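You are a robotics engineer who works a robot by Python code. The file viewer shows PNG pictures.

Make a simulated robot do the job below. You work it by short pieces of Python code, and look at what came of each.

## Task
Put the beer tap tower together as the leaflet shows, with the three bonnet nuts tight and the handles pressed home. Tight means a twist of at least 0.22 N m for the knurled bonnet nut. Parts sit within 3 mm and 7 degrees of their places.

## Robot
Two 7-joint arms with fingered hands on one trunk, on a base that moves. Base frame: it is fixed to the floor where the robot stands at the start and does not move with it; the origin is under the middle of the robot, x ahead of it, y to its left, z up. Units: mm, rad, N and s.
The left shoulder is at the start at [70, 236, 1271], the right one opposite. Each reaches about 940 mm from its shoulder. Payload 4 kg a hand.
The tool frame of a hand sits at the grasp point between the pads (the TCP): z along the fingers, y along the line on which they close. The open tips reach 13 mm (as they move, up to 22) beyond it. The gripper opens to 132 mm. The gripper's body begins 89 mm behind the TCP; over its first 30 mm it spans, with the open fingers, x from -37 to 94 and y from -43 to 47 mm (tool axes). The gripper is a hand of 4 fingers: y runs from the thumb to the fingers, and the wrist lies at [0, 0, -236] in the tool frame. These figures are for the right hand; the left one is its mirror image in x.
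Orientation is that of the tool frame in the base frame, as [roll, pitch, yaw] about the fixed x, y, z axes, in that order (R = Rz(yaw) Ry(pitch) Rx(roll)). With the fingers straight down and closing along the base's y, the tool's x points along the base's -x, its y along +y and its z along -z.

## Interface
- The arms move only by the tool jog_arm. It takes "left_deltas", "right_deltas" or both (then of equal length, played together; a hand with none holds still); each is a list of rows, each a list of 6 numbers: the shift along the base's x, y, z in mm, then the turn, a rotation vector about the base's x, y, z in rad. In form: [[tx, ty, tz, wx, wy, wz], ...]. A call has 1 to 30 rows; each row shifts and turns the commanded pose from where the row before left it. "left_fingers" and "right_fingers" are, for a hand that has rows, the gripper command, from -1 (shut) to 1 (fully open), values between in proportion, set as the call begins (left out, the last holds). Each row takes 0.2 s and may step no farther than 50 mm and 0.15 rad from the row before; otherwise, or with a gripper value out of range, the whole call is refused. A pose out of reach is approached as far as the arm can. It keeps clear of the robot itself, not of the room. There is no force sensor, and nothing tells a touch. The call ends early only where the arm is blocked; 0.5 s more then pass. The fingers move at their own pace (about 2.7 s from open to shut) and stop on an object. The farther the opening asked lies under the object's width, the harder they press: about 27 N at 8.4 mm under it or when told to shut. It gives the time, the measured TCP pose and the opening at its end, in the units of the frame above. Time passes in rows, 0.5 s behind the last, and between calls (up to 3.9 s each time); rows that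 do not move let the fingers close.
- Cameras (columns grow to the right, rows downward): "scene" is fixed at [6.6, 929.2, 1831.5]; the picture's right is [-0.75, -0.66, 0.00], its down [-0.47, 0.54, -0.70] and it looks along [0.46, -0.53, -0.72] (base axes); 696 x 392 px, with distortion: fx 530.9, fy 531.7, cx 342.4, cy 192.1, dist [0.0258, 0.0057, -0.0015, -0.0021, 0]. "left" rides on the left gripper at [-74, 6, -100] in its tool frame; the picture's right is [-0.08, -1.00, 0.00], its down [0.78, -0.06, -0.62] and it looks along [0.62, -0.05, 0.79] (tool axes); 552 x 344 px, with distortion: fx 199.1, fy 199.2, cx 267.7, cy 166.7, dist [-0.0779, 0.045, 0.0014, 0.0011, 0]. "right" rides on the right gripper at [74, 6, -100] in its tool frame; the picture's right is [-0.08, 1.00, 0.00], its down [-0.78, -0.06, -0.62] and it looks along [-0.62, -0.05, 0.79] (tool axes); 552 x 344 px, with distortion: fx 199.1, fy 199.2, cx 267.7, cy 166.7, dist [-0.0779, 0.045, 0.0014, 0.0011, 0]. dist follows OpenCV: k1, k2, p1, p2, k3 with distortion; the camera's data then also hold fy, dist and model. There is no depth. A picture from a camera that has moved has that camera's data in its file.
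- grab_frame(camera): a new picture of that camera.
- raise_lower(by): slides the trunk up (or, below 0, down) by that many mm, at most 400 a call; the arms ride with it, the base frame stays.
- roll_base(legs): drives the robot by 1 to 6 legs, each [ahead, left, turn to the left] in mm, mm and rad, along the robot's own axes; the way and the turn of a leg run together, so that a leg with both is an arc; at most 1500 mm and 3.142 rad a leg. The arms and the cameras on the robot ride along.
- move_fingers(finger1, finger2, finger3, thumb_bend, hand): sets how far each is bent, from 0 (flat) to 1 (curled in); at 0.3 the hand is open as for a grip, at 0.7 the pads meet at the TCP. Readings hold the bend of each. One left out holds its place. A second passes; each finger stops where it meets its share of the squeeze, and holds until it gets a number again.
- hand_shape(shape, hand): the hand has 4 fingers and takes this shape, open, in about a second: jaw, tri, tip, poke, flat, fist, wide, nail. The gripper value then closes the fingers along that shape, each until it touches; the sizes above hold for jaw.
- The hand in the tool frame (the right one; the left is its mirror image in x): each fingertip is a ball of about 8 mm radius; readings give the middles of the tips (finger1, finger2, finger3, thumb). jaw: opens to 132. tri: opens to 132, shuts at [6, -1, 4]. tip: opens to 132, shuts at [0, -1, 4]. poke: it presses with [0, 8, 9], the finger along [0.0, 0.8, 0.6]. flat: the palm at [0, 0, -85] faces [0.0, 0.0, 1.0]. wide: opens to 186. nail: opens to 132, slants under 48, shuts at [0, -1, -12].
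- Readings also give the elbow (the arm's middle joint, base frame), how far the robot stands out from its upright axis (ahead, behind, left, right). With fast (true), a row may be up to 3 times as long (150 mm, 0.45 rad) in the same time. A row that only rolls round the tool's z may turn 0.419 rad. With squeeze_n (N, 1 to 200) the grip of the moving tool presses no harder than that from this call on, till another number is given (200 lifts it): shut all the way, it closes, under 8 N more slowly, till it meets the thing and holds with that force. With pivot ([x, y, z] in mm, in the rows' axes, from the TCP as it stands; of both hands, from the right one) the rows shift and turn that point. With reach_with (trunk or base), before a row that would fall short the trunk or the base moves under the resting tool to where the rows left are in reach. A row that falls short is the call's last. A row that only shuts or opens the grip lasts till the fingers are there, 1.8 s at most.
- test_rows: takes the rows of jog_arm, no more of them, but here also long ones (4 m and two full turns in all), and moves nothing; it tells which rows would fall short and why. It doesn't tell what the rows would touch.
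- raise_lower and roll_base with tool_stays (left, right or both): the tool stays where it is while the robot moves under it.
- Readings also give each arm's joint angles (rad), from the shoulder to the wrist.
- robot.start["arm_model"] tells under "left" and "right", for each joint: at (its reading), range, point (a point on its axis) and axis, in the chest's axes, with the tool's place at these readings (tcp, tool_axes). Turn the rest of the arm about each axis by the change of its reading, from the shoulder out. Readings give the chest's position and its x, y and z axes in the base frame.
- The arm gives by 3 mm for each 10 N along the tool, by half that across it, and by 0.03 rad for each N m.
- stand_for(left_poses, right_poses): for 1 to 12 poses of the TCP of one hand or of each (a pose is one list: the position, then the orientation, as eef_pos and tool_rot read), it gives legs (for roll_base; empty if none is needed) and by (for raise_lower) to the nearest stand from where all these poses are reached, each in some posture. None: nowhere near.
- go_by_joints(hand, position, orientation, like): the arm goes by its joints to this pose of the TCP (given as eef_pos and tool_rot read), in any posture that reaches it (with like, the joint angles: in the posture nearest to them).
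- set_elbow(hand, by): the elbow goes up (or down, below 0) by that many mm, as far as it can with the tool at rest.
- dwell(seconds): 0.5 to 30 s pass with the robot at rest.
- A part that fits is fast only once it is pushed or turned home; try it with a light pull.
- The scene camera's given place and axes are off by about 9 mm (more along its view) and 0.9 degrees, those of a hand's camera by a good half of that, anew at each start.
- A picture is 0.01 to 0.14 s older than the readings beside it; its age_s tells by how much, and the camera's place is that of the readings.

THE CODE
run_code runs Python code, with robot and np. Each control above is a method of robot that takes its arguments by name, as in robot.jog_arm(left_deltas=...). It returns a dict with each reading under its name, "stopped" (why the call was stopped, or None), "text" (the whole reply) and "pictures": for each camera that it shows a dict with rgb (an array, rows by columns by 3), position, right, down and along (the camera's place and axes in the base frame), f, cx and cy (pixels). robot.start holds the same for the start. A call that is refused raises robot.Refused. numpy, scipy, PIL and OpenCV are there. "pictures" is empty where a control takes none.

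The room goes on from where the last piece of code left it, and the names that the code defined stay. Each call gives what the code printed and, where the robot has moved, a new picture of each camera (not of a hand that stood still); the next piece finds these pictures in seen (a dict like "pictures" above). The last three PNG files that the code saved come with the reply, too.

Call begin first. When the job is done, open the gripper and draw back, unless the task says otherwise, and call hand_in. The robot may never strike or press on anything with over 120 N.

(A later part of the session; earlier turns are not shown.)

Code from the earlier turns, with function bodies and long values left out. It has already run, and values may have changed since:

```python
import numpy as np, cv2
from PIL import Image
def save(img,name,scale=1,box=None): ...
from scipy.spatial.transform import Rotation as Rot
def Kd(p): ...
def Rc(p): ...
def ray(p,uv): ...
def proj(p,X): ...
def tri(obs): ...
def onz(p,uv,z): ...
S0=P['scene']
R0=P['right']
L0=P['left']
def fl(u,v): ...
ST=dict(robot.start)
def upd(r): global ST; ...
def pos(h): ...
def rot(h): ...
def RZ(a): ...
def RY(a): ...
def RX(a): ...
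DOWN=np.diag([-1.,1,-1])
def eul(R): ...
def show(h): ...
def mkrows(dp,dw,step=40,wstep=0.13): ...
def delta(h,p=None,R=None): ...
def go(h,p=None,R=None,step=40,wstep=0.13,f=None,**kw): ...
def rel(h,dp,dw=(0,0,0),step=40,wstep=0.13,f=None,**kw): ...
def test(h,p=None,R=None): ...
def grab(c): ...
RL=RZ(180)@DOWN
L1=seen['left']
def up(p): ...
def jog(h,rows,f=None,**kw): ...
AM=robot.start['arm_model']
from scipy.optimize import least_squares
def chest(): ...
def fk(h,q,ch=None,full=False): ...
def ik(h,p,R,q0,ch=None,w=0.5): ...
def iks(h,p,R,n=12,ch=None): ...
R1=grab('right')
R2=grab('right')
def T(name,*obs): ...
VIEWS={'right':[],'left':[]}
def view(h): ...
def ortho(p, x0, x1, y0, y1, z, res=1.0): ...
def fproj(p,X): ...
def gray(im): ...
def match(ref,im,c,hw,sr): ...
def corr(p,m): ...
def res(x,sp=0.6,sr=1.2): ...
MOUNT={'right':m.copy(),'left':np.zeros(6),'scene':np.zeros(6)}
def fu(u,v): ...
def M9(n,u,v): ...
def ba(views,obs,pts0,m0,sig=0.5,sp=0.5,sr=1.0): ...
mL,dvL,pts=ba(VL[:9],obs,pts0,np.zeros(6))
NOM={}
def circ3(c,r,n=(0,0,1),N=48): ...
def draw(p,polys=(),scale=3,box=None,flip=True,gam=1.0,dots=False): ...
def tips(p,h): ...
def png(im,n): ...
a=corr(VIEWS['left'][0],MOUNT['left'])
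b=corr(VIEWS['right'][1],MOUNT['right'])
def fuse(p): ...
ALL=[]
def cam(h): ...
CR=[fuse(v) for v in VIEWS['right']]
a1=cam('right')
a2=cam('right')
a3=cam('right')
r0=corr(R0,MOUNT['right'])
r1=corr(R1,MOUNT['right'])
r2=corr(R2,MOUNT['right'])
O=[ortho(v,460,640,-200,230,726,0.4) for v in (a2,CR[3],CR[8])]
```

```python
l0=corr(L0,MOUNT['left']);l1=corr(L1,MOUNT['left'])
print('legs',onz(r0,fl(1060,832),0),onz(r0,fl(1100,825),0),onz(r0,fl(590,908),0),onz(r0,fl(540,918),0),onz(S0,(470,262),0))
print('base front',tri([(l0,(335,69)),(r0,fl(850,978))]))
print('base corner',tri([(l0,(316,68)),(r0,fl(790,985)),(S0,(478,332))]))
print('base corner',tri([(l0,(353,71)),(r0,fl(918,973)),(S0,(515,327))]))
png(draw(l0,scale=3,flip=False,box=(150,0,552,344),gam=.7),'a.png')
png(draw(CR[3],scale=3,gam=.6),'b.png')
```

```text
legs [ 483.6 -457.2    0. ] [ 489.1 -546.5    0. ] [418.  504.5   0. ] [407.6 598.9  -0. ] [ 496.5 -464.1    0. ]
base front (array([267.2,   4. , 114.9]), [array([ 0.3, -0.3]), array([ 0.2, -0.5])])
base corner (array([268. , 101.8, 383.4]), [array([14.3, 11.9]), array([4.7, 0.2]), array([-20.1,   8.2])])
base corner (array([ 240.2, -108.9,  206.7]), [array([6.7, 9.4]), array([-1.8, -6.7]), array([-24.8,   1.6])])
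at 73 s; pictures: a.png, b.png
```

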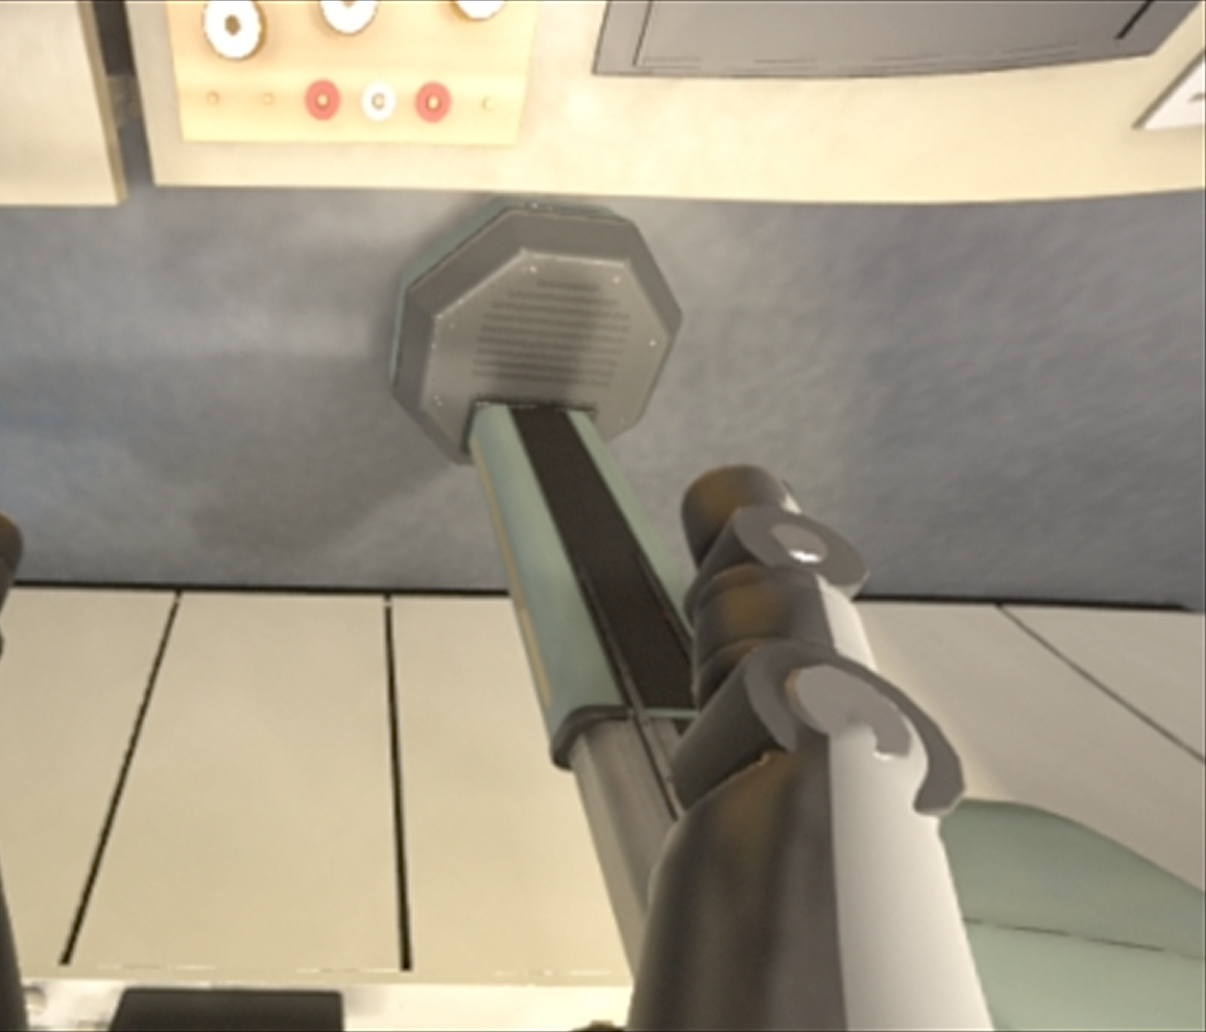

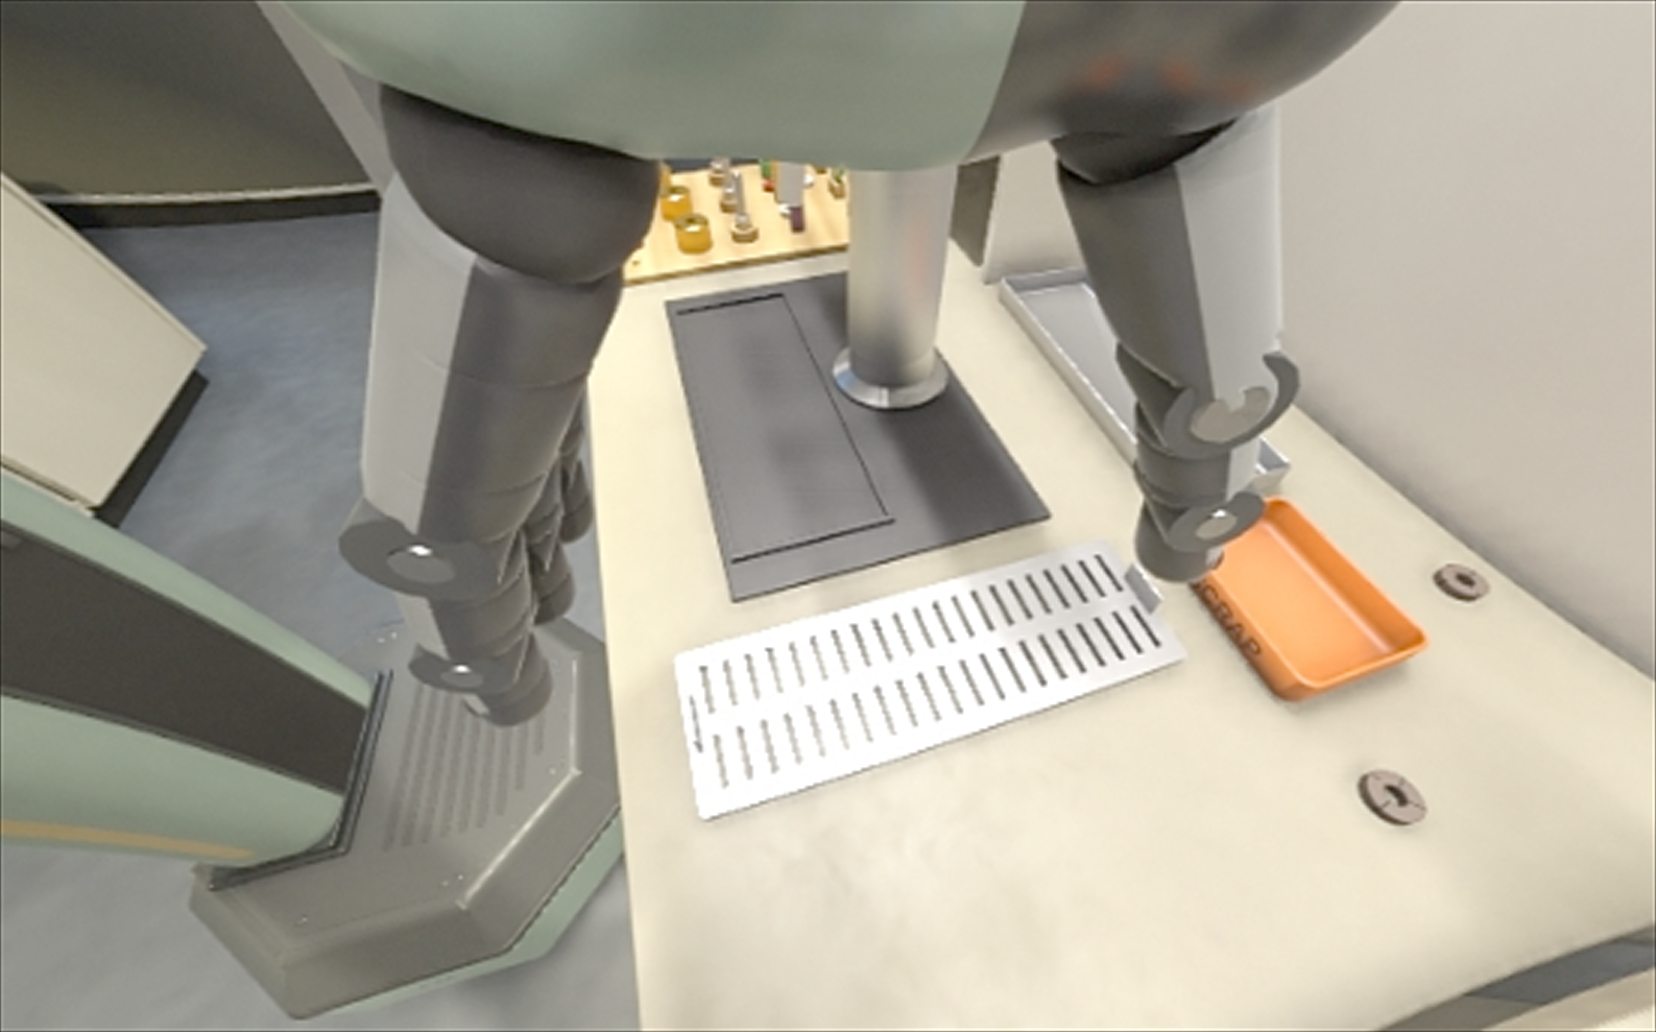

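```python
def sb(u,v): return (210+(u+.5)/5-.5,190+(v+.5)/5-.5)
P3=[pts[0],pts[1],pts[2],pts[4],pts[5],pts[6],pts[7],pts[8],[469.7,202.7,723.5],[494.2,-182.5,723.8],[579.4,-102,1036.5],[571.5,18,1036.5],[829,-401,728]]
U=[sb(688,618),sb(742,553),sb(793,497),sb(353,441),sb(458,329),sb(531,631),sb(611,495),sb(708,365),sb(898,335),(462,173),(436,88),(412,110),(358,94)]
s=least_squares(lambda m:np.r_[(fproj(corr(S0,m),np.array(P3[:12]))-np.array(U[:12])).ravel()/.5,m[:3]/9,m[3:]/15],np.zeros(6),loss='soft_l1')
print(s.x,(s.fun[:24]*.5).reshape(-1,2).T)
MOUNT['scene']=s.x
def scam(): return corr(robot.grab_frame(camera='scene')['pictures']['scene'],MOUNT['scene'])
YAW=3.64;U_=RZ(YAW)[:,0];V_=RZ(YAW)[:,1];TM=np.array([571.5,18,0])
def tw(u,v,z): return TM+U_*u+V_*v+np.array([0,0,z])
OBST=[('bar',tw(95,-150,1016),tw(95,150,1016),36),('barR',tw(95,-172,1016),tw(95,-150,1016),36),('barL',tw(95,150,1016),tw(95,172,1016),36),('col',tw(95,0,724),tw(95,0,1016),32)]
for n,v in(('L',120),('M',0),('R',-120)):
    OBST+=[('tap'+n,tw(0,v,985),tw(0,v,1030),17),('spout'+n,tw(-3,v,975),tw(-14,v,942),7),('shank'+n,tw(0,v,1005),tw(95,v,1005),10),('slot'+n,tw(95,v-10,1058),tw(95,v+10,1058),12)]
def spheres(h,q=None,ch=None):
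    p,R,J=fk(h,ST[h+'_joint angles'] if q is None else q,ch,True);S=[]
    for t in np.linspace(0,1,8): S.append(('upper',J[1]+(J[3]-J[1])*t,62))
    S.append(('elbow',J[3],70))
    for t in np.linspace(0,1,12): S.append(('fore',J[3]+(J[4]-J[3])*t,52-10*t))
    S.append(('wrist',J[5],42))
    for z in(-200,-180,-160): S.append(('flange',p+R@[0,0,z],36))
    for z in(-140,-120,-100): S.append(('palm',p+R@[0,0,z],46))
    sx=1 if h=='right' else -1
    S+= [('cam',p+R@[sx*74,6,-105],24),('cam',p+R@[sx*70,6,-135],20)]
    return S
def segd(c,a,b):
    t=np.clip((c-a)@(b-a)/((b-a)@(b-a)),0,1);return np.linalg.norm(c-a-t*(b-a))
def clear(h,q=None,ch=None,n=2):
    o=sorted((round(segd(c,a,b)-r-rr),nm,on) for nm,c,r in spheres(h,q,ch) for on,a,b,rr in OBST)
    out=[]
    for x in o:
        if not any(x[1:]==y[1:] for y in out): out.append(x)
    return out[:n]
sc=scam()
pl=[circ3(c,r,c-sc['position']) for nm,c,r in spheres('left')[8::2]+spheres('left')[-3:]]
png(draw(sc,pl,3,(250,0,696,300),flip=False),'a.png')
pl=[(circ3(a+(b-a)*t,r,a+(b-a)*t-a1['position']),(255,0,0)) for on,a,b,r in OBST for t in(0,1)]
png(draw(a1,pl,3,(50,80,350,260)),'b.png')
print(clear('right'))
```

```text
[ 1.2 -3.9  0.  -2.7  0.6  0.5] [[ 0.   0.1  0.1 -0.2  0.1 -0.3  0.1 -0.1  1.2 -0.3  0.3 -0.5]
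 [ 0.1  0.3 -0.1 -0.2  0.1  0.1 -0.1  0.  -1.3  0.8 -0.4  0.3]]
[(147, 'palm', 'tapM'), (148, 'palm', 'tapR')]
at 73 s; pictures: a.png, b.png
```

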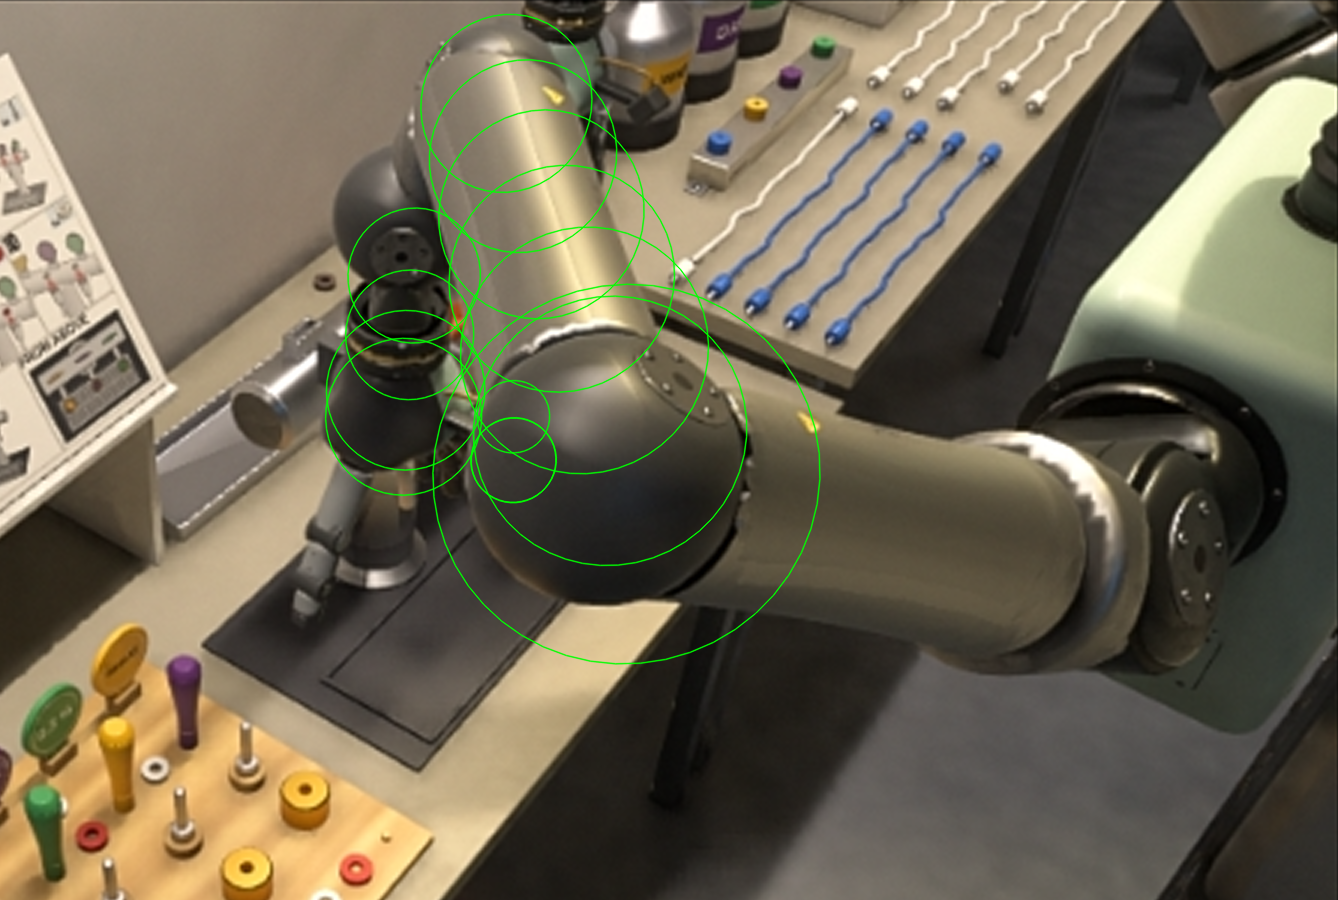

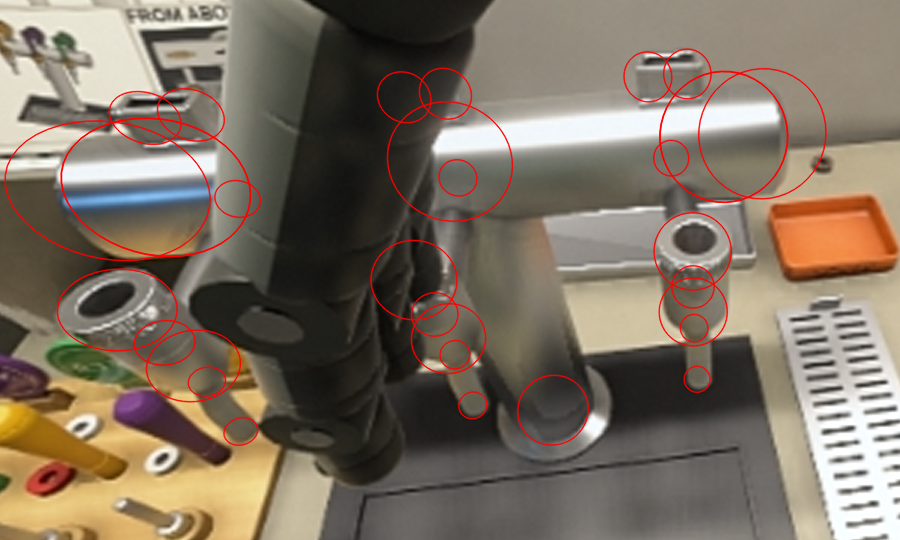

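```python
def CH(x,y,dz=0,yaw=0): return (np.array([x+4,y,1271+dz],float),RZ(yaw))
rgR=np.array(AM['right']['range']);rgL=np.array(AM['left']['range'])
def marg(h,q):
    rg=np.array(AM[h]['range']);m=np.minimum(q-rg[:,0],rg[:,1]-q);return round(m.min(),2),int(m.argmin())+1
q0=np.array([1.8,0.8,-2.1,1.5,-1.1,0.3,-0.6])
for b in[(200,-150,0),(200,-150,-100),(240,-150,-50),(240,-50,-50),(260,-100,0)]:
  for lean in(0,15):
    R=RZ(YAW)@RX(lean)@RZ(90)@DOWN
    out=[]
    for p in([872,-25,738],[872,-25,800],[860,-260,800],[470,-260,800],[470,10,760],[548,16,742]):
        q,e=ik('right',np.array(p,float),R,q0,CH(*b))
        out.append((round(e),marg('right',q),clear('right',q,CH(*b),1)[0]))
    print(b,lean,out)
```

```text
(200, -150, 0) 0 [(69, (np.float64(0.02), 2), (-1, 'fore', 'slotR')), (56, (np.float64(0.02), 2), (39, 'fore', 'slotR')), (0, (np.float64(0.32), 5), (127, 'fore', 'barR')), (0, (np.float64(0.2), 4), (124, 'fore', 'tapR')), (0, (np.float64(0.04), 2), (32, 'fore', 'tapM')), (0, (np.float64(0.08), 2), (-34, 'fore', 'tapM'))]
(200, -150, 0) 15 [(36, (np.float64(0.02), 2), (-16, 'fore', 'barR')), (19, (np.float64(0.02), 2), (33, 'fore', 'barR')), (0, (np.float64(0.43), 5), (169, 'palm', 'barR')), (0, (np.float64(0.16), 4), (158, 'palm', 'spoutR')), (0, (np.float64(0.33), 2), (5, 'fore', 'tapR')), (0, (np.float64(0.36), 2), (-43, 'fore', 'tapR'))]
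(200, -150, -100) 0 [(50, (np.float64(0.02), 2), (-10, 'fore', 'barR')), (43, (np.float64(0.02), 2), (26, 'fore', 'slotR')), (0, (np.float64(0.31), 5), (121, 'fore', 'barR')), (6, (np.float64(0.02), 5), (126, 'palm', 'spoutR')), (0, (np.float64(0.02), 2), (41, 'fore', 'tapR')), (0, (np.float64(0.06), 2), (-34, 'wrist', 'tapM'))]
(200, -150, -100) 15 [(11, (np.float64(0.02), 2), (-27, 'fore', 'barR')), (1, (np.float64(0.02), 2), (19, 'fore', 'barR')), (0, (np.float64(0.41), 5), (169, 'palm', 'barR')), (19, (np.float64(0.02), 4), (149, 'palm', 'spoutR')), (0, (np.float64(0.26), 2), (19, 'fore', 'tapR')), (0, (np.float64(0.32), 2), (-32, 'fore', 'tapR'))]
(240, -150, -50) 0 [(39, (np.float64(0.02), 2), (12, 'fore', 'slotR')), (30, (np.float64(0.02), 2), (49, 'fore', 'slotR')), (0, (np.float64(0.34), 5), (138, 'wrist', 'barR')), (4, (np.float64(0.02), 5), (116, 'fore', 'tapR')), (0, (np.float64(0.02), 2), (12, 'fore', 'tapR')), (0, (np.float64(0.04), 2), (-34, 'wrist', 'tapM'))]
(240, -150, -50) 15 [(0, (np.float64(0.02), 2), (1, 'fore', 'barR')), (0, (np.float64(0.1), 2), (56, 'fore', 'barR')), (0, (np.float64(0.43), 5), (169, 'palm', 'barR')), (16, (np.float64(0.02), 5), (152, 'palm', 'spoutR')), (0, (np.float64(0.23), 2), (1, 'fore', 'tapR')), (0, (np.float64(0.32), 2), (-34, 'fore', 'tapR'))]
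(240, -50, -50) 0 [(0, (np.float64(0.09), 2), (2, 'fore', 'slotR')), (0, (np.float64(0.17), 2), (56, 'fore', 'slotR')), (0, (np.float64(0.33), 5), (138, 'wrist', 'barR')), (30, (np.float64(0.02), 4), (107, 'fore', 'tapR')), (0, (np.float64(0.18), 2), (29, 'fore', 'tapM')), (0, (np.float64(0.28), 2), (-34, 'wrist', 'tapM'))]
(240, -50, -50) 15 [(0, (np.float64(0.38), 2), (25, 'fore', 'barR')), (0, (np.float64(0.43), 5), (74, 'fore', 'barR')), (0, (np.float64(0.41), 5), (169, 'palm', 'barR')), (21, (np.float64(0.02), 4), (159, 'palm', 'spoutR')), (0, (np.float64(0.33), 4), (-4, 'fore', 'tapR')), (0, (np.float64(0.44), 5), (-33, 'fore', 'tapR'))]
(260, -100, 0) 0 [(15, (np.float64(0.02), 2), (18, 'fore', 'slotR')), (3, (np.float64(0.02), 2), (63, 'fore', 'slotR')), (0, (np.float64(0.35), 5), (138, 'wrist', 'barR')), (0, (np.float64(0.03), 4), (110, 'fore', 'tapR')), (0, (np.float64(0.09), 2), (22, 'fore', 'tapM')), (0, (np.float64(0.17), 2), (-36, 'fore', 'tapM'))]
(260, -100, 0) 15 [(0, (np.float64(0.19), 2), (29, 'fore', 'barR')), (0, (np.float64(0.31), 2), (82, 'fore', 'barR')), (0, (np.float64(0.44), 5), (169, 'palm', 'barR')), (0, (np.float64(0.02), 4), (158, 'palm', 'spoutR')), (0, (np.float64(0.36), 5), (-12, 'fore', 'tapR')), (0, (np.float64(0.41), 5), (-35, 'fore', 'tapR'))]
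at 73 s; pictures: none, as the robot has not moved
```

```python
go('right',[380,-250,1130],DOWN)
Z6=[0,0,0,0,0,0]
def grip(h,f,n=1,**kw): return jog(h,[Z6]*n,f,**kw)
def shape(h,s): return upd(robot.hand_shape(shape=s,hand=h))
FT={}
pics={}
for s_ in('jaw','tri','tip','nail'):
    shape('right',s_);FT[s_]=[]
    for f in(1,.7,.4,.1,-.2,-.4,-.6,-.8,-.95):
        grip('right',f,2)
        FT[s_].append((f,ST['right_finger_gap'],np.array(ST['right_fingertips'])))
        print(s_,f,ST['right_finger_gap'],ST['right_bend'],np.round(ST['right_fingertips']).astype(int).tolist())
        if f==-.6: pics[s_]=cam('right')
shape('right','jaw')
png(np.vstack([np.hstack([draw(pics[a],scale=1.5,gam=.7) for a in b]) for b in(('jaw','tri'),('tip','nail'))]),'a.png')
```

```text
jaw 1 132.0 [0.3, 0.3, 0.3, 0.3] [[23, 74, 5], [0, 74, 4], [-24, 75, 5], [0, -74, 4]]
jaw 0.7 111.3 [0.37, 0.37, 0.37, 0.37] [[23, 63, 6], [-1, 63, 6], [-23, 62, 6], [0, -63, 5]]
jaw 0.4 92.3 [0.42, 0.42, 0.42, 0.42] [[22, 54, 4], [0, 54, 5], [-23, 55, 5], [0, -56, 4]]
jaw 0.1 72.6 [0.48, 0.48, 0.48, 0.48] [[23, 44, 5], [-1, 44, 4], [-22, 44, 5], [0, -45, 4]]
jaw -0.2 51.7 [0.54, 0.54, 0.54, 0.54] [[23, 34, 6], [0, 34, 6], [-22, 34, 5], [0, -35, 3]]
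jaw -0.4 39.0 [0.58, 0.58, 0.58, 0.58] [[22, 28, 5], [0, 28, 5], [-23, 28, 4], [0, -28, 4]]
jaw -0.6 26.7 [0.62, 0.62, 0.62, 0.62] [[23, 23, 6], [0, 22, 4], [-23, 22, 4], [-1, -21, 3]]
jaw -0.8 11.7 [0.67, 0.67, 0.67, 0.66] [[22, 13, 5], [1, 14, 5], [-23, 14, 5], [0, -14, 3]]
jaw -0.95 2.8 [0.69, 0.69, 0.69, 0.69] [[23, 10, 5], [0, 10, 5], [-23, 10, 6], [0, -11, 4]]
tri 1 132.1 [0.3, 0.3, 0.04, 0.3] [[23, 74, 5], [0, 74, 5], [-23, 99, -9], [0, -75, 3]]
tri 0.7 110.0 [0.36, 0.36, 0.03, 0.37] [[23, 64, 5], [0, 64, 5], [-23, 99, -9], [0, -65, 3]]
tri 0.4 93.3 [0.43, 0.43, 0.03, 0.42] [[24, 54, 5], [0, 53, 6], [-23, 101, -10], [0, -55, 4]]
tri 0.1 72.8 [0.48, 0.48, 0.03, 0.48] [[23, 43, 4], [0, 44, 5], [-23, 99, -10], [0, -46, 4]]
tri -0.2 52.5 [0.54, 0.54, 0.03, 0.54] [[23, 34, 4], [0, 34, 5], [-23, 99, -9], [0, -36, 4]]
tri -0.4 39.0 [0.58, 0.58, 0.01, 0.58] [[23, 28, 4], [0, 28, 5], [-23, 103, -12], [0, -30, 4]]
tri -0.6 26.9 [0.62, 0.62, 0.02, 0.62] [[24, 21, 5], [0, 21, 5], [-23, 101, -10], [0, -23, 3]]
tri -0.8 14.4 [0.66, 0.66, 0.01, 0.65] [[23, 15, 5], [0, 14, 5], [-23, 102, -12], [0, -16, 3]]
tri -0.95 3.8 [0.7, 0.69, 0.02, 0.69] [[23, 9, 6], [-1, 8, 5], [-23, 102, -12], [0, -10, 3]]
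tip 1 131.0 [0.01, 0.3, 0.01, 0.3] [[24, 102, -12], [1, 74, 5], [-23, 102, -12], [0, -77, 3]]
tip 0.7 109.8 [0.01, 0.37, 0.01, 0.37] [[23, 103, -11], [0, 63, 5], [-23, 102, -11], [0, -66, 4]]
tip 0.4 92.2 [0.02, 0.42, 0.03, 0.43] [[22, 100, -10], [0, 54, 7], [-23, 100, -10], [0, -56, 4]]
tip 0.1 72.9 [0.01, 0.48, 0.03, 0.48] [[23, 101, -10], [0, 44, 5], [-23, 100, -10], [0, -47, 4]]
tip -0.2 52.5 [0.02, 0.54, 0.03, 0.54] [[24, 101, -10], [0, 34, 6], [-23, 99, -10], [0, -37, 3]]
tip -0.4 38.9 [0.03, 0.58, 0.0, 0.58] [[23, 100, -11], [-1, 28, 5], [-23, 103, -13], [0, -29, 4]]
tip -0.6 25.8 [0.01, 0.62, 0.02, 0.62] [[23, 102, -10], [0, 21, 6], [-23, 102, -10], [0, -22, 3]]
tip -0.8 14.4 [0.02, 0.66, 0.05, 0.65] [[23, 102, -12], [0, 14, 5], [-23, 98, -8], [0, -16, 3]]
tip -0.95 3.4 [0.03, 0.7, 0.01, 0.69] [[23, 102, -12], [0, 9, 5], [-23, 103, -12], [0, -11, 4]]
nail 1 131.3 [0.03, 0.3, 0.01, 0.3] [[23, 100, -10], [0, 74, 5], [-23, 103, -12], [0, -76, 3]]
nail 0.7 111.0 [0.01, 0.36, 0.0, 0.37] [[23, 102, -12], [0, 64, 5], [-23, 102, -13], [0, -66, 3]]
nail 0.4 92.6 [0.01, 0.42, 0.01, 0.42] [[23, 102, -11], [0, 54, 5], [-23, 102, -12], [0, -56, 4]]
nail 0.1 72.8 [0.02, 0.48, 0.02, 0.48] [[23, 102, -12], [0, 44, 5], [-23, 102, -12], [0, -45, 5]]
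nail -0.2 52.7 [0.0, 0.57, 0.0, 0.42] [[23, 103, -12], [0, 34, -7], [-24, 103, -13], [0, -36, -8]]
nail -0.4 39.5 [0.01, 0.62, 0.0, 0.44] [[23, 102, -12], [0, 28, -12], [-24, 103, -13], [1, -29, -13]]
nail -0.6 26.1 [0.01, 0.67, 0.03, 0.51] [[23, 102, -10], [0, 22, -11], [-23, 100, -10], [0, -23, -11]]
nail -0.8 12.5 [0.01, 0.72, 0.03, 0.56] [[23, 102, -12], [0, 14, -11], [-23, 99, -9], [0, -17, -12]]
nail -0.95 3.3 [0.03, 0.74, 0.02, 0.89] [[23, 100, -10], [0, 9, -11], [-22, 102, -12], [0, -11, -14]]
at 131 s; pictures: scene, right, a.png
```

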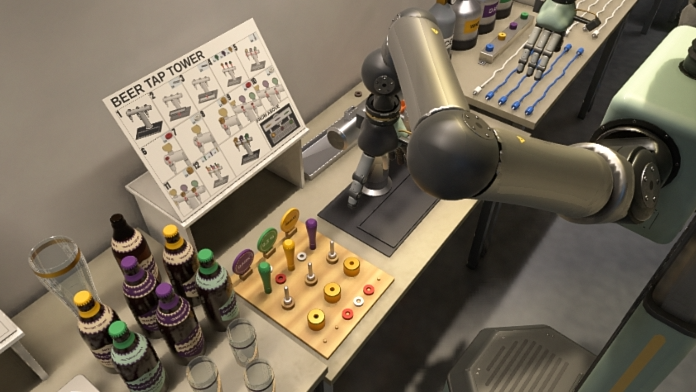

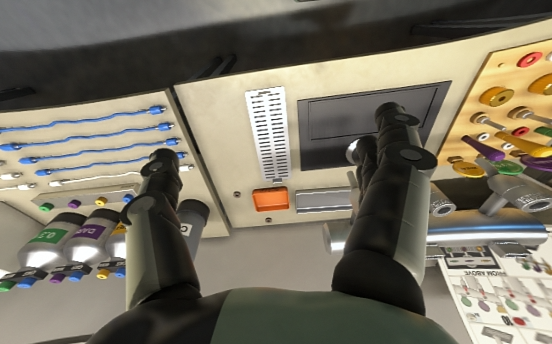

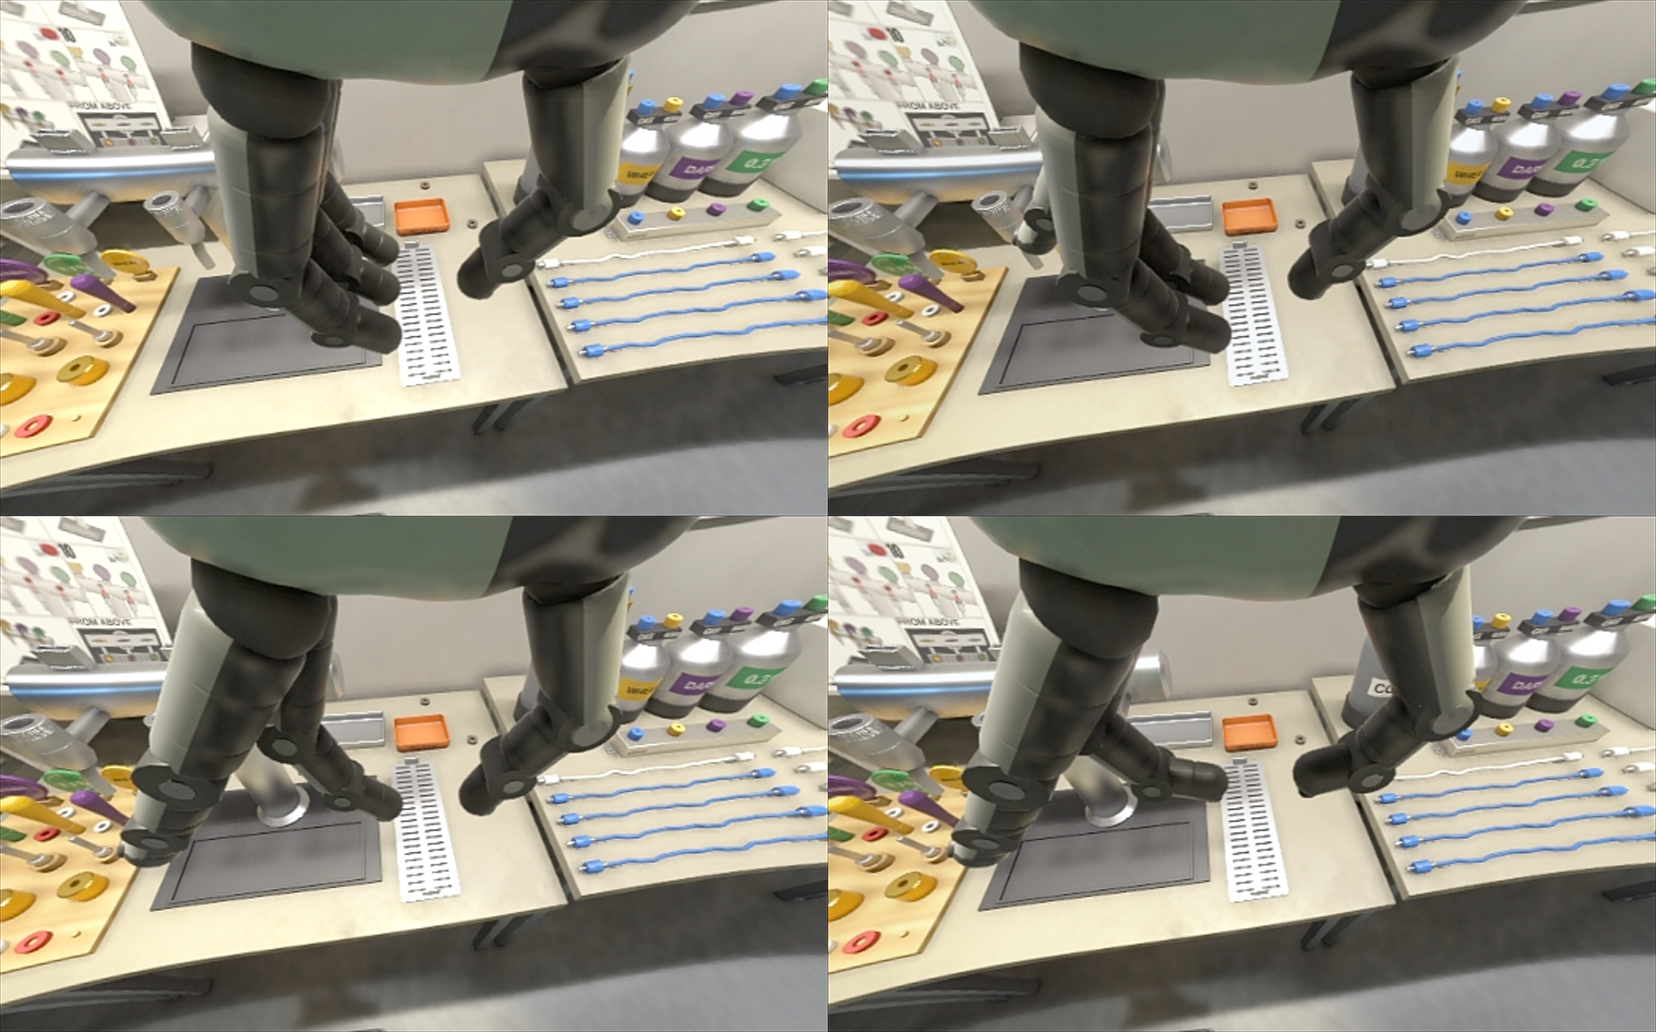

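```python
go('left',[390,420,1130],RL)
r=upd(robot.roll_base(legs=[[260,-60,0]]))
print(r['text'])
```

```text
NOTE: ['left hand out of reach, approached as far as the arm can: row 2 (row 2: joint 3, 5 at its end (1 is at the shoulder); short by 12.0 mm and 0.0 rad)']
t: 134.7
left_eef_pos: [672.7, 316.5, 1125.9]
left_tool_rot: [3.141, 0.002, 0.006]
left_finger_gap: 132.1
left_shape: jaw
left_bend: [0.3, 0.3, 0.3, 0.3]
left_fingertips: [[-22.9, 74.2, 5.0], [-0.3, 74.6, 5.1], [22.8, 74.0, 5.2], [0.4, -76.3, 3.5]]
left_joint angles: [2.834, 1.051, -2.552, 2.133, -1.477, 0.534, 0.827]
left_elbow: [417.0, 468.8, 1438.6]
right_eef_pos: [646.5, -312.8, 1130.3]
right_tool_rot: [-3.141, -0.002, -3.141]
right_finger_gap: 131.5
right_shape: jaw
right_bend: [0.3, 0.3, 0.3, 0.3]
right_fingertips: [[23.2, 73.0, 5.1], [-0.2, 74.1, 6.2], [-23.3, 73.7, 5.3], [-0.3, -75.7, 4.1]]
right_joint angles: [2.639, 0.887, -2.185, 2.339, -1.339, 0.628, 1.321]
right_elbow: [463.8, -547.3, 1466.6]
trunk travel left (down, up): [-745.0, 195.0]
robot x, y, heading: [262.7, -63.5, 0.001]
stands out: [464.0, 288.0, 612.0, 568.0]
chest position: [271.2, -61.5, 1265.6]
chest axes: [[1.0, 0.0001, -0.0062], [-0.0001, 1.0, 0.0003], [0.0062, -0.0003, 1.0]]
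at 135 s; pictures: scene, right, left
```

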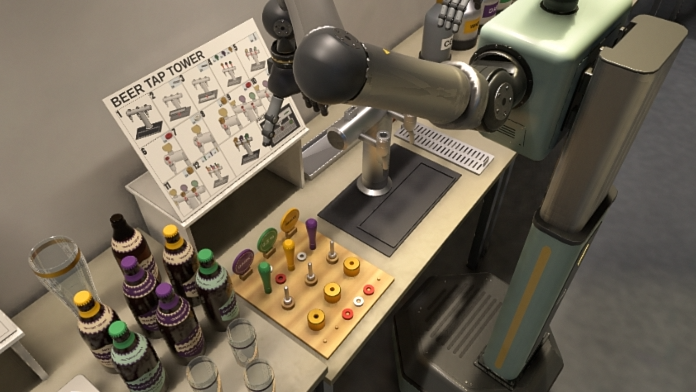

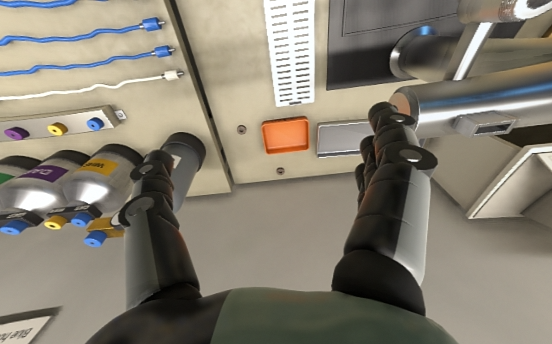

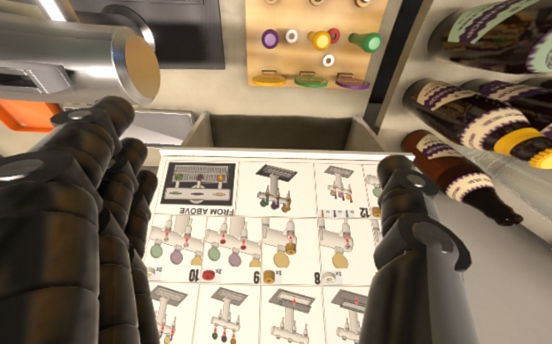

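```python
l8=cam('left');b0=cam('right')
RT=RZ(YAW+90)@DOWN
go('right',[700,-320,1130],RT);show('right');print(clear('right'))
go('right',[865,-280,1050],RT);show('right');print(clear('right'));b1=cam('right')
go('right',[870,-230,900],RT);show('right');print(clear('right'));b2=cam('right')
go('right',[870,-140,860],RZ(YAW)@RX(10)@RZ(90)@DOWN,step=25);show('right');print(clear('right'));b3=cam('right')
png(draw(b3),'a.png')
png(np.vstack([ortho(v,790,960,-230,180,742,0.4) for v in (b1,b2,b3)]),'b.png')
```

```text
right pos [ 697.  -320.  1132.6] rot [179.6   0.1 -86.3] gap 131.5 q [2.613, 0.778, -2.309, 2.138, -1.276, 0.621, -0.454] elb [484.3, -522.0, 1483.5] t 137.7
[(196, 'palm', 'barR'), (210, 'palm', 'bar')]
right pos [ 865.6 -279.7 1048.4] rot [-179.8   -0.1  -86.4] gap 131.5 q [2.157, 0.454, -2.274, 1.504, -1.183, 0.541, -0.661] elb [615.4, -427.2, 1426.8] t 139.8
[(183, 'palm', 'barR'), (196, 'palm', 'bar')]
right pos [ 869.7 -229.1  901.2] rot [-179.8   -0.1  -86.4] gap 131.5 q [1.831, 0.368, -2.206, 1.422, -1.065, 0.309, -0.574] elb [662.5, -396.3, 1333.4] t 141.8
[(126, 'palm', 'barR'), (137, 'palm', 'bar')]
right pos [ 870.9 -140.   856.7] rot [179.9  10.  -86.5] gap 131.5 q [1.682, 0.295, -2.117, 1.319, -0.941, 0.318, -0.541] elb [673.7, -371.1, 1286.2] t 143.1
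[(113, 'palm', 'barR'), (118, 'palm', 'bar')]
at 143 s; pictures: scene, right, a.png, b.png
```

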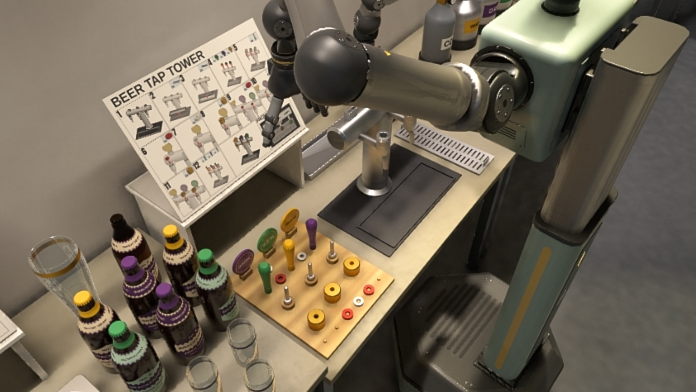

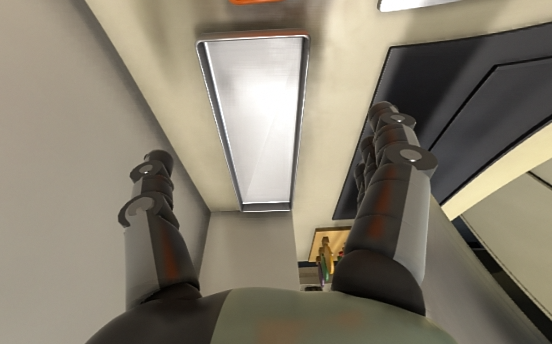

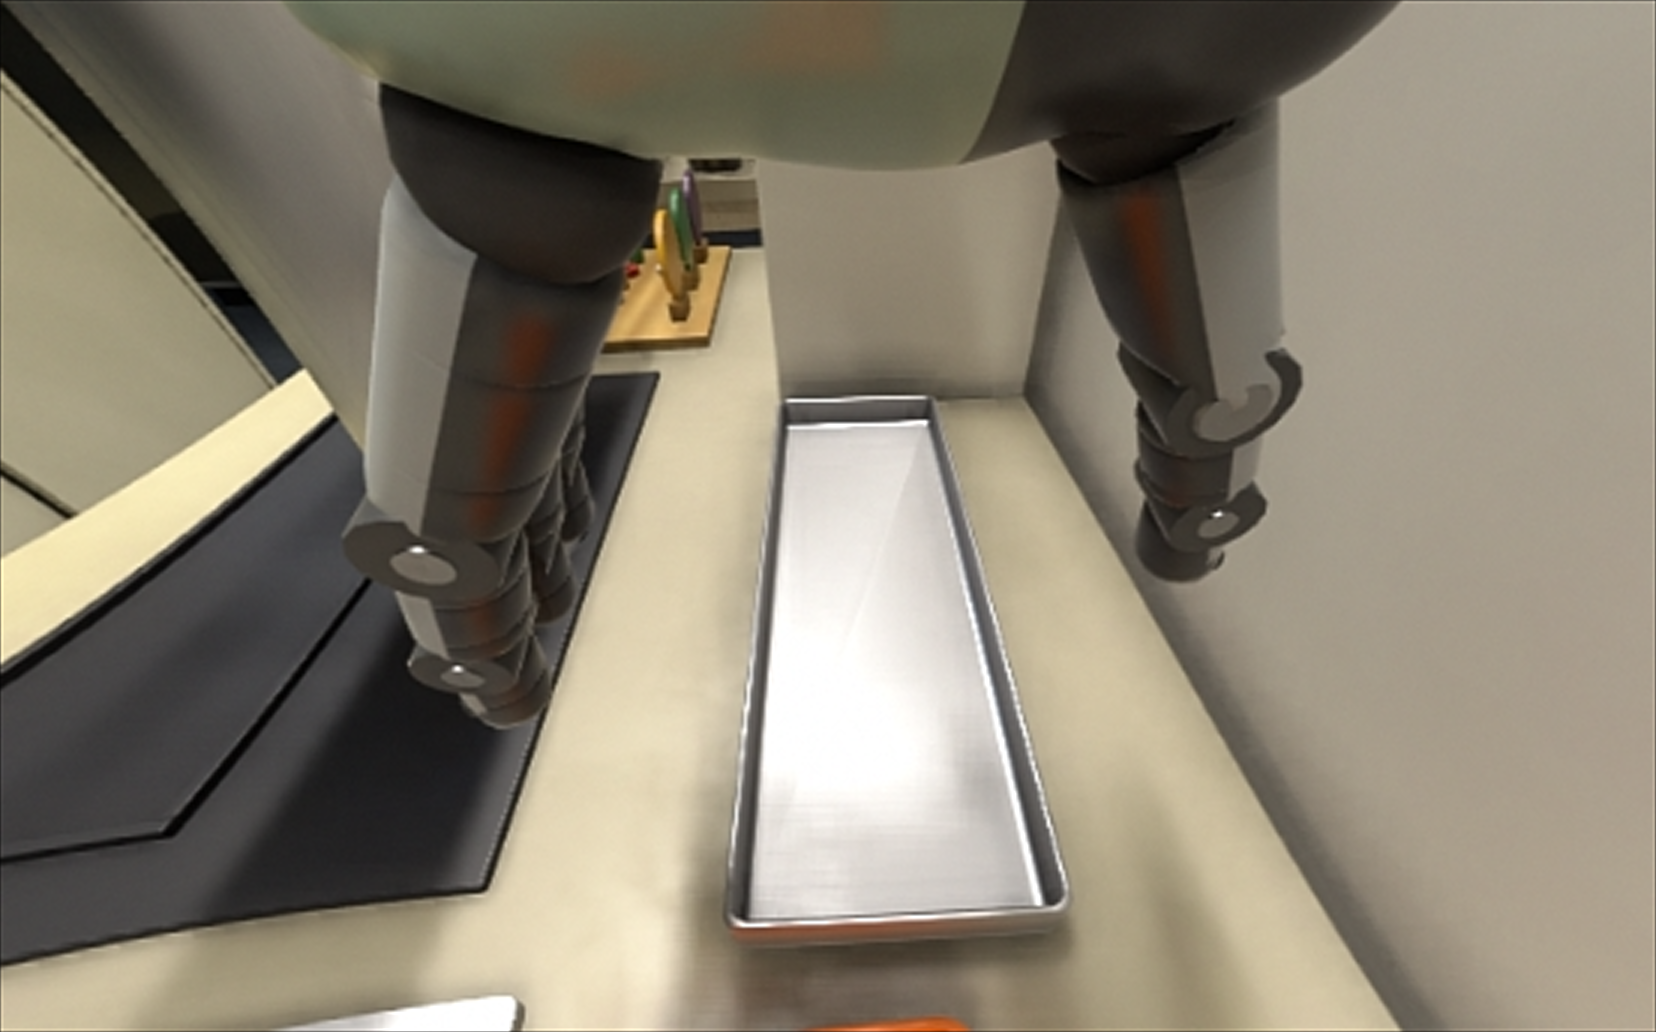

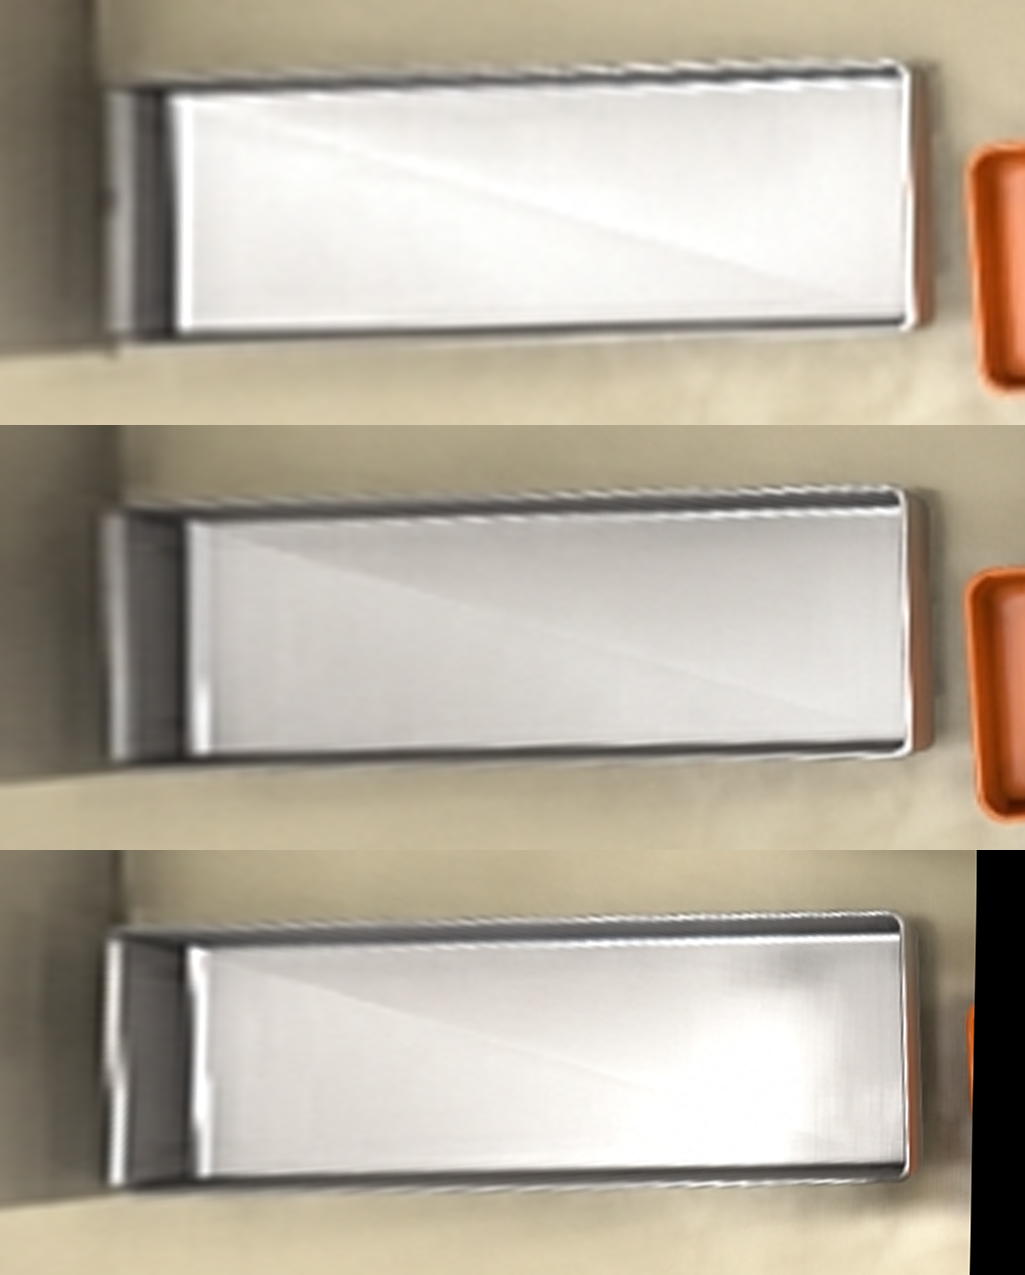

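```python
RG=RZ(1.4)@RX(7)@RZ(90)@DOWN
go('right',[878,-70,830],RG,step=25);show('right');print(clear('right'))
go('right',[878.5,-25,790],RG,step=20);show('right');print(clear('right'));b4=cam('right')
q,e=ik('right',np.array([878.5,-25,740]),RG,np.array(ST['right_joint angles']),w=0.01);print(q.round(2).tolist(),e,clear('right',q))
def rect(c,yaw,a,b):
    k=np.array([[1,1],[1,-1],[-1,-1],[-1,1],[1,1]])*[a/2,b/2]
    P_=np.array([np.array(c)+RZ(yaw)@[x,y,0] for x,y in k])
    return np.vstack([np.linspace(P_[i],P_[i+1],20) for i in range(4)])
png(draw(b4,[rect([878,-25,742.5],1.4,107,319)],2.5),'a.png')
```

```text
right pos [875.9 -70.4 831.4] rot [179.8   7.  -88.6] gap 131.5 q [1.606, 0.068, -2.112, 1.11, -0.976, 0.318, -0.466] elb [683.2, -291.9, 1260.3] t 144.5
[(125, 'palm', 'bar'), (126, 'fore', 'barR')]
right pos [880.3 -25.8 790.1] rot [179.8   7.  -88.5] gap 131.5 q [1.496, -0.101, -2.159, 0.867, -0.946, 0.361, -0.489] elb [673.5, -234.9, 1223.0] t 145.9
[(84, 'fore', 'slotR'), (88, 'fore', 'bar')]
[1.38, -0.19, -2.27, 0.67, -0.86, 0.43, -0.5] 9.545801337918851e-05 [(41, 'fore', 'slotR'), (43, 'fore', 'barR')]
at 146 s; pictures: scene, right, a.png
```

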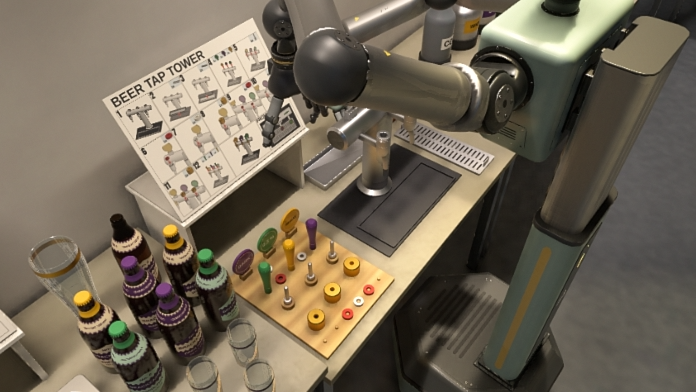

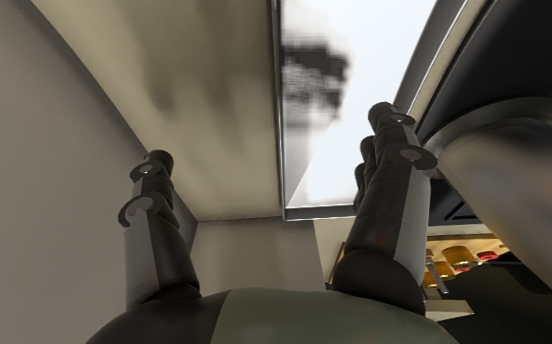

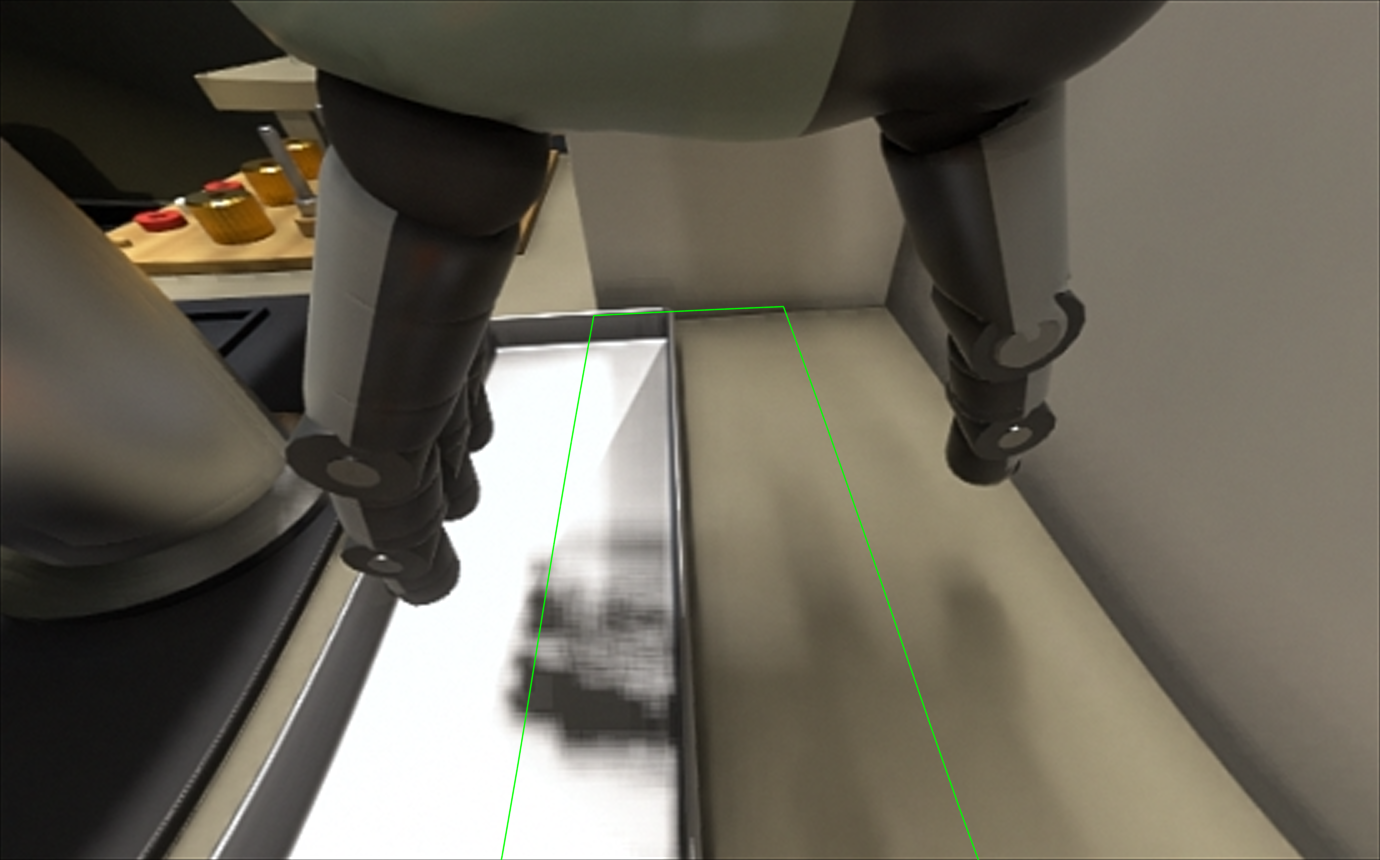

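```python
upd(robot.dwell(seconds=2))
b5=cam('right');sc=scam()
go('right',[850,-120,880],RG,step=25);print(clear('right'));b6=cam('right')
png(np.vstack([ortho(v,700,960,-230,180,742.5,0.6) for v in (b4,b5,b6)]),'a.png')
d=np.abs(sc['rgb'].astype(int)-S0['rgb']).sum(2).clip(0,255).astype(np.uint8)
png(np.hstack([draw(sc,scale=3,box=(200,80,520,360),flip=False),cv2.resize(np.dstack([d]*3)[80:360,200:520],None,fx=3,fy=3)]),'b.png')
```

```text
[(90, 'palm', 'barR'), (91, 'palm', 'bar')]
at 149 s; pictures: scene, right, a.png, b.png
```

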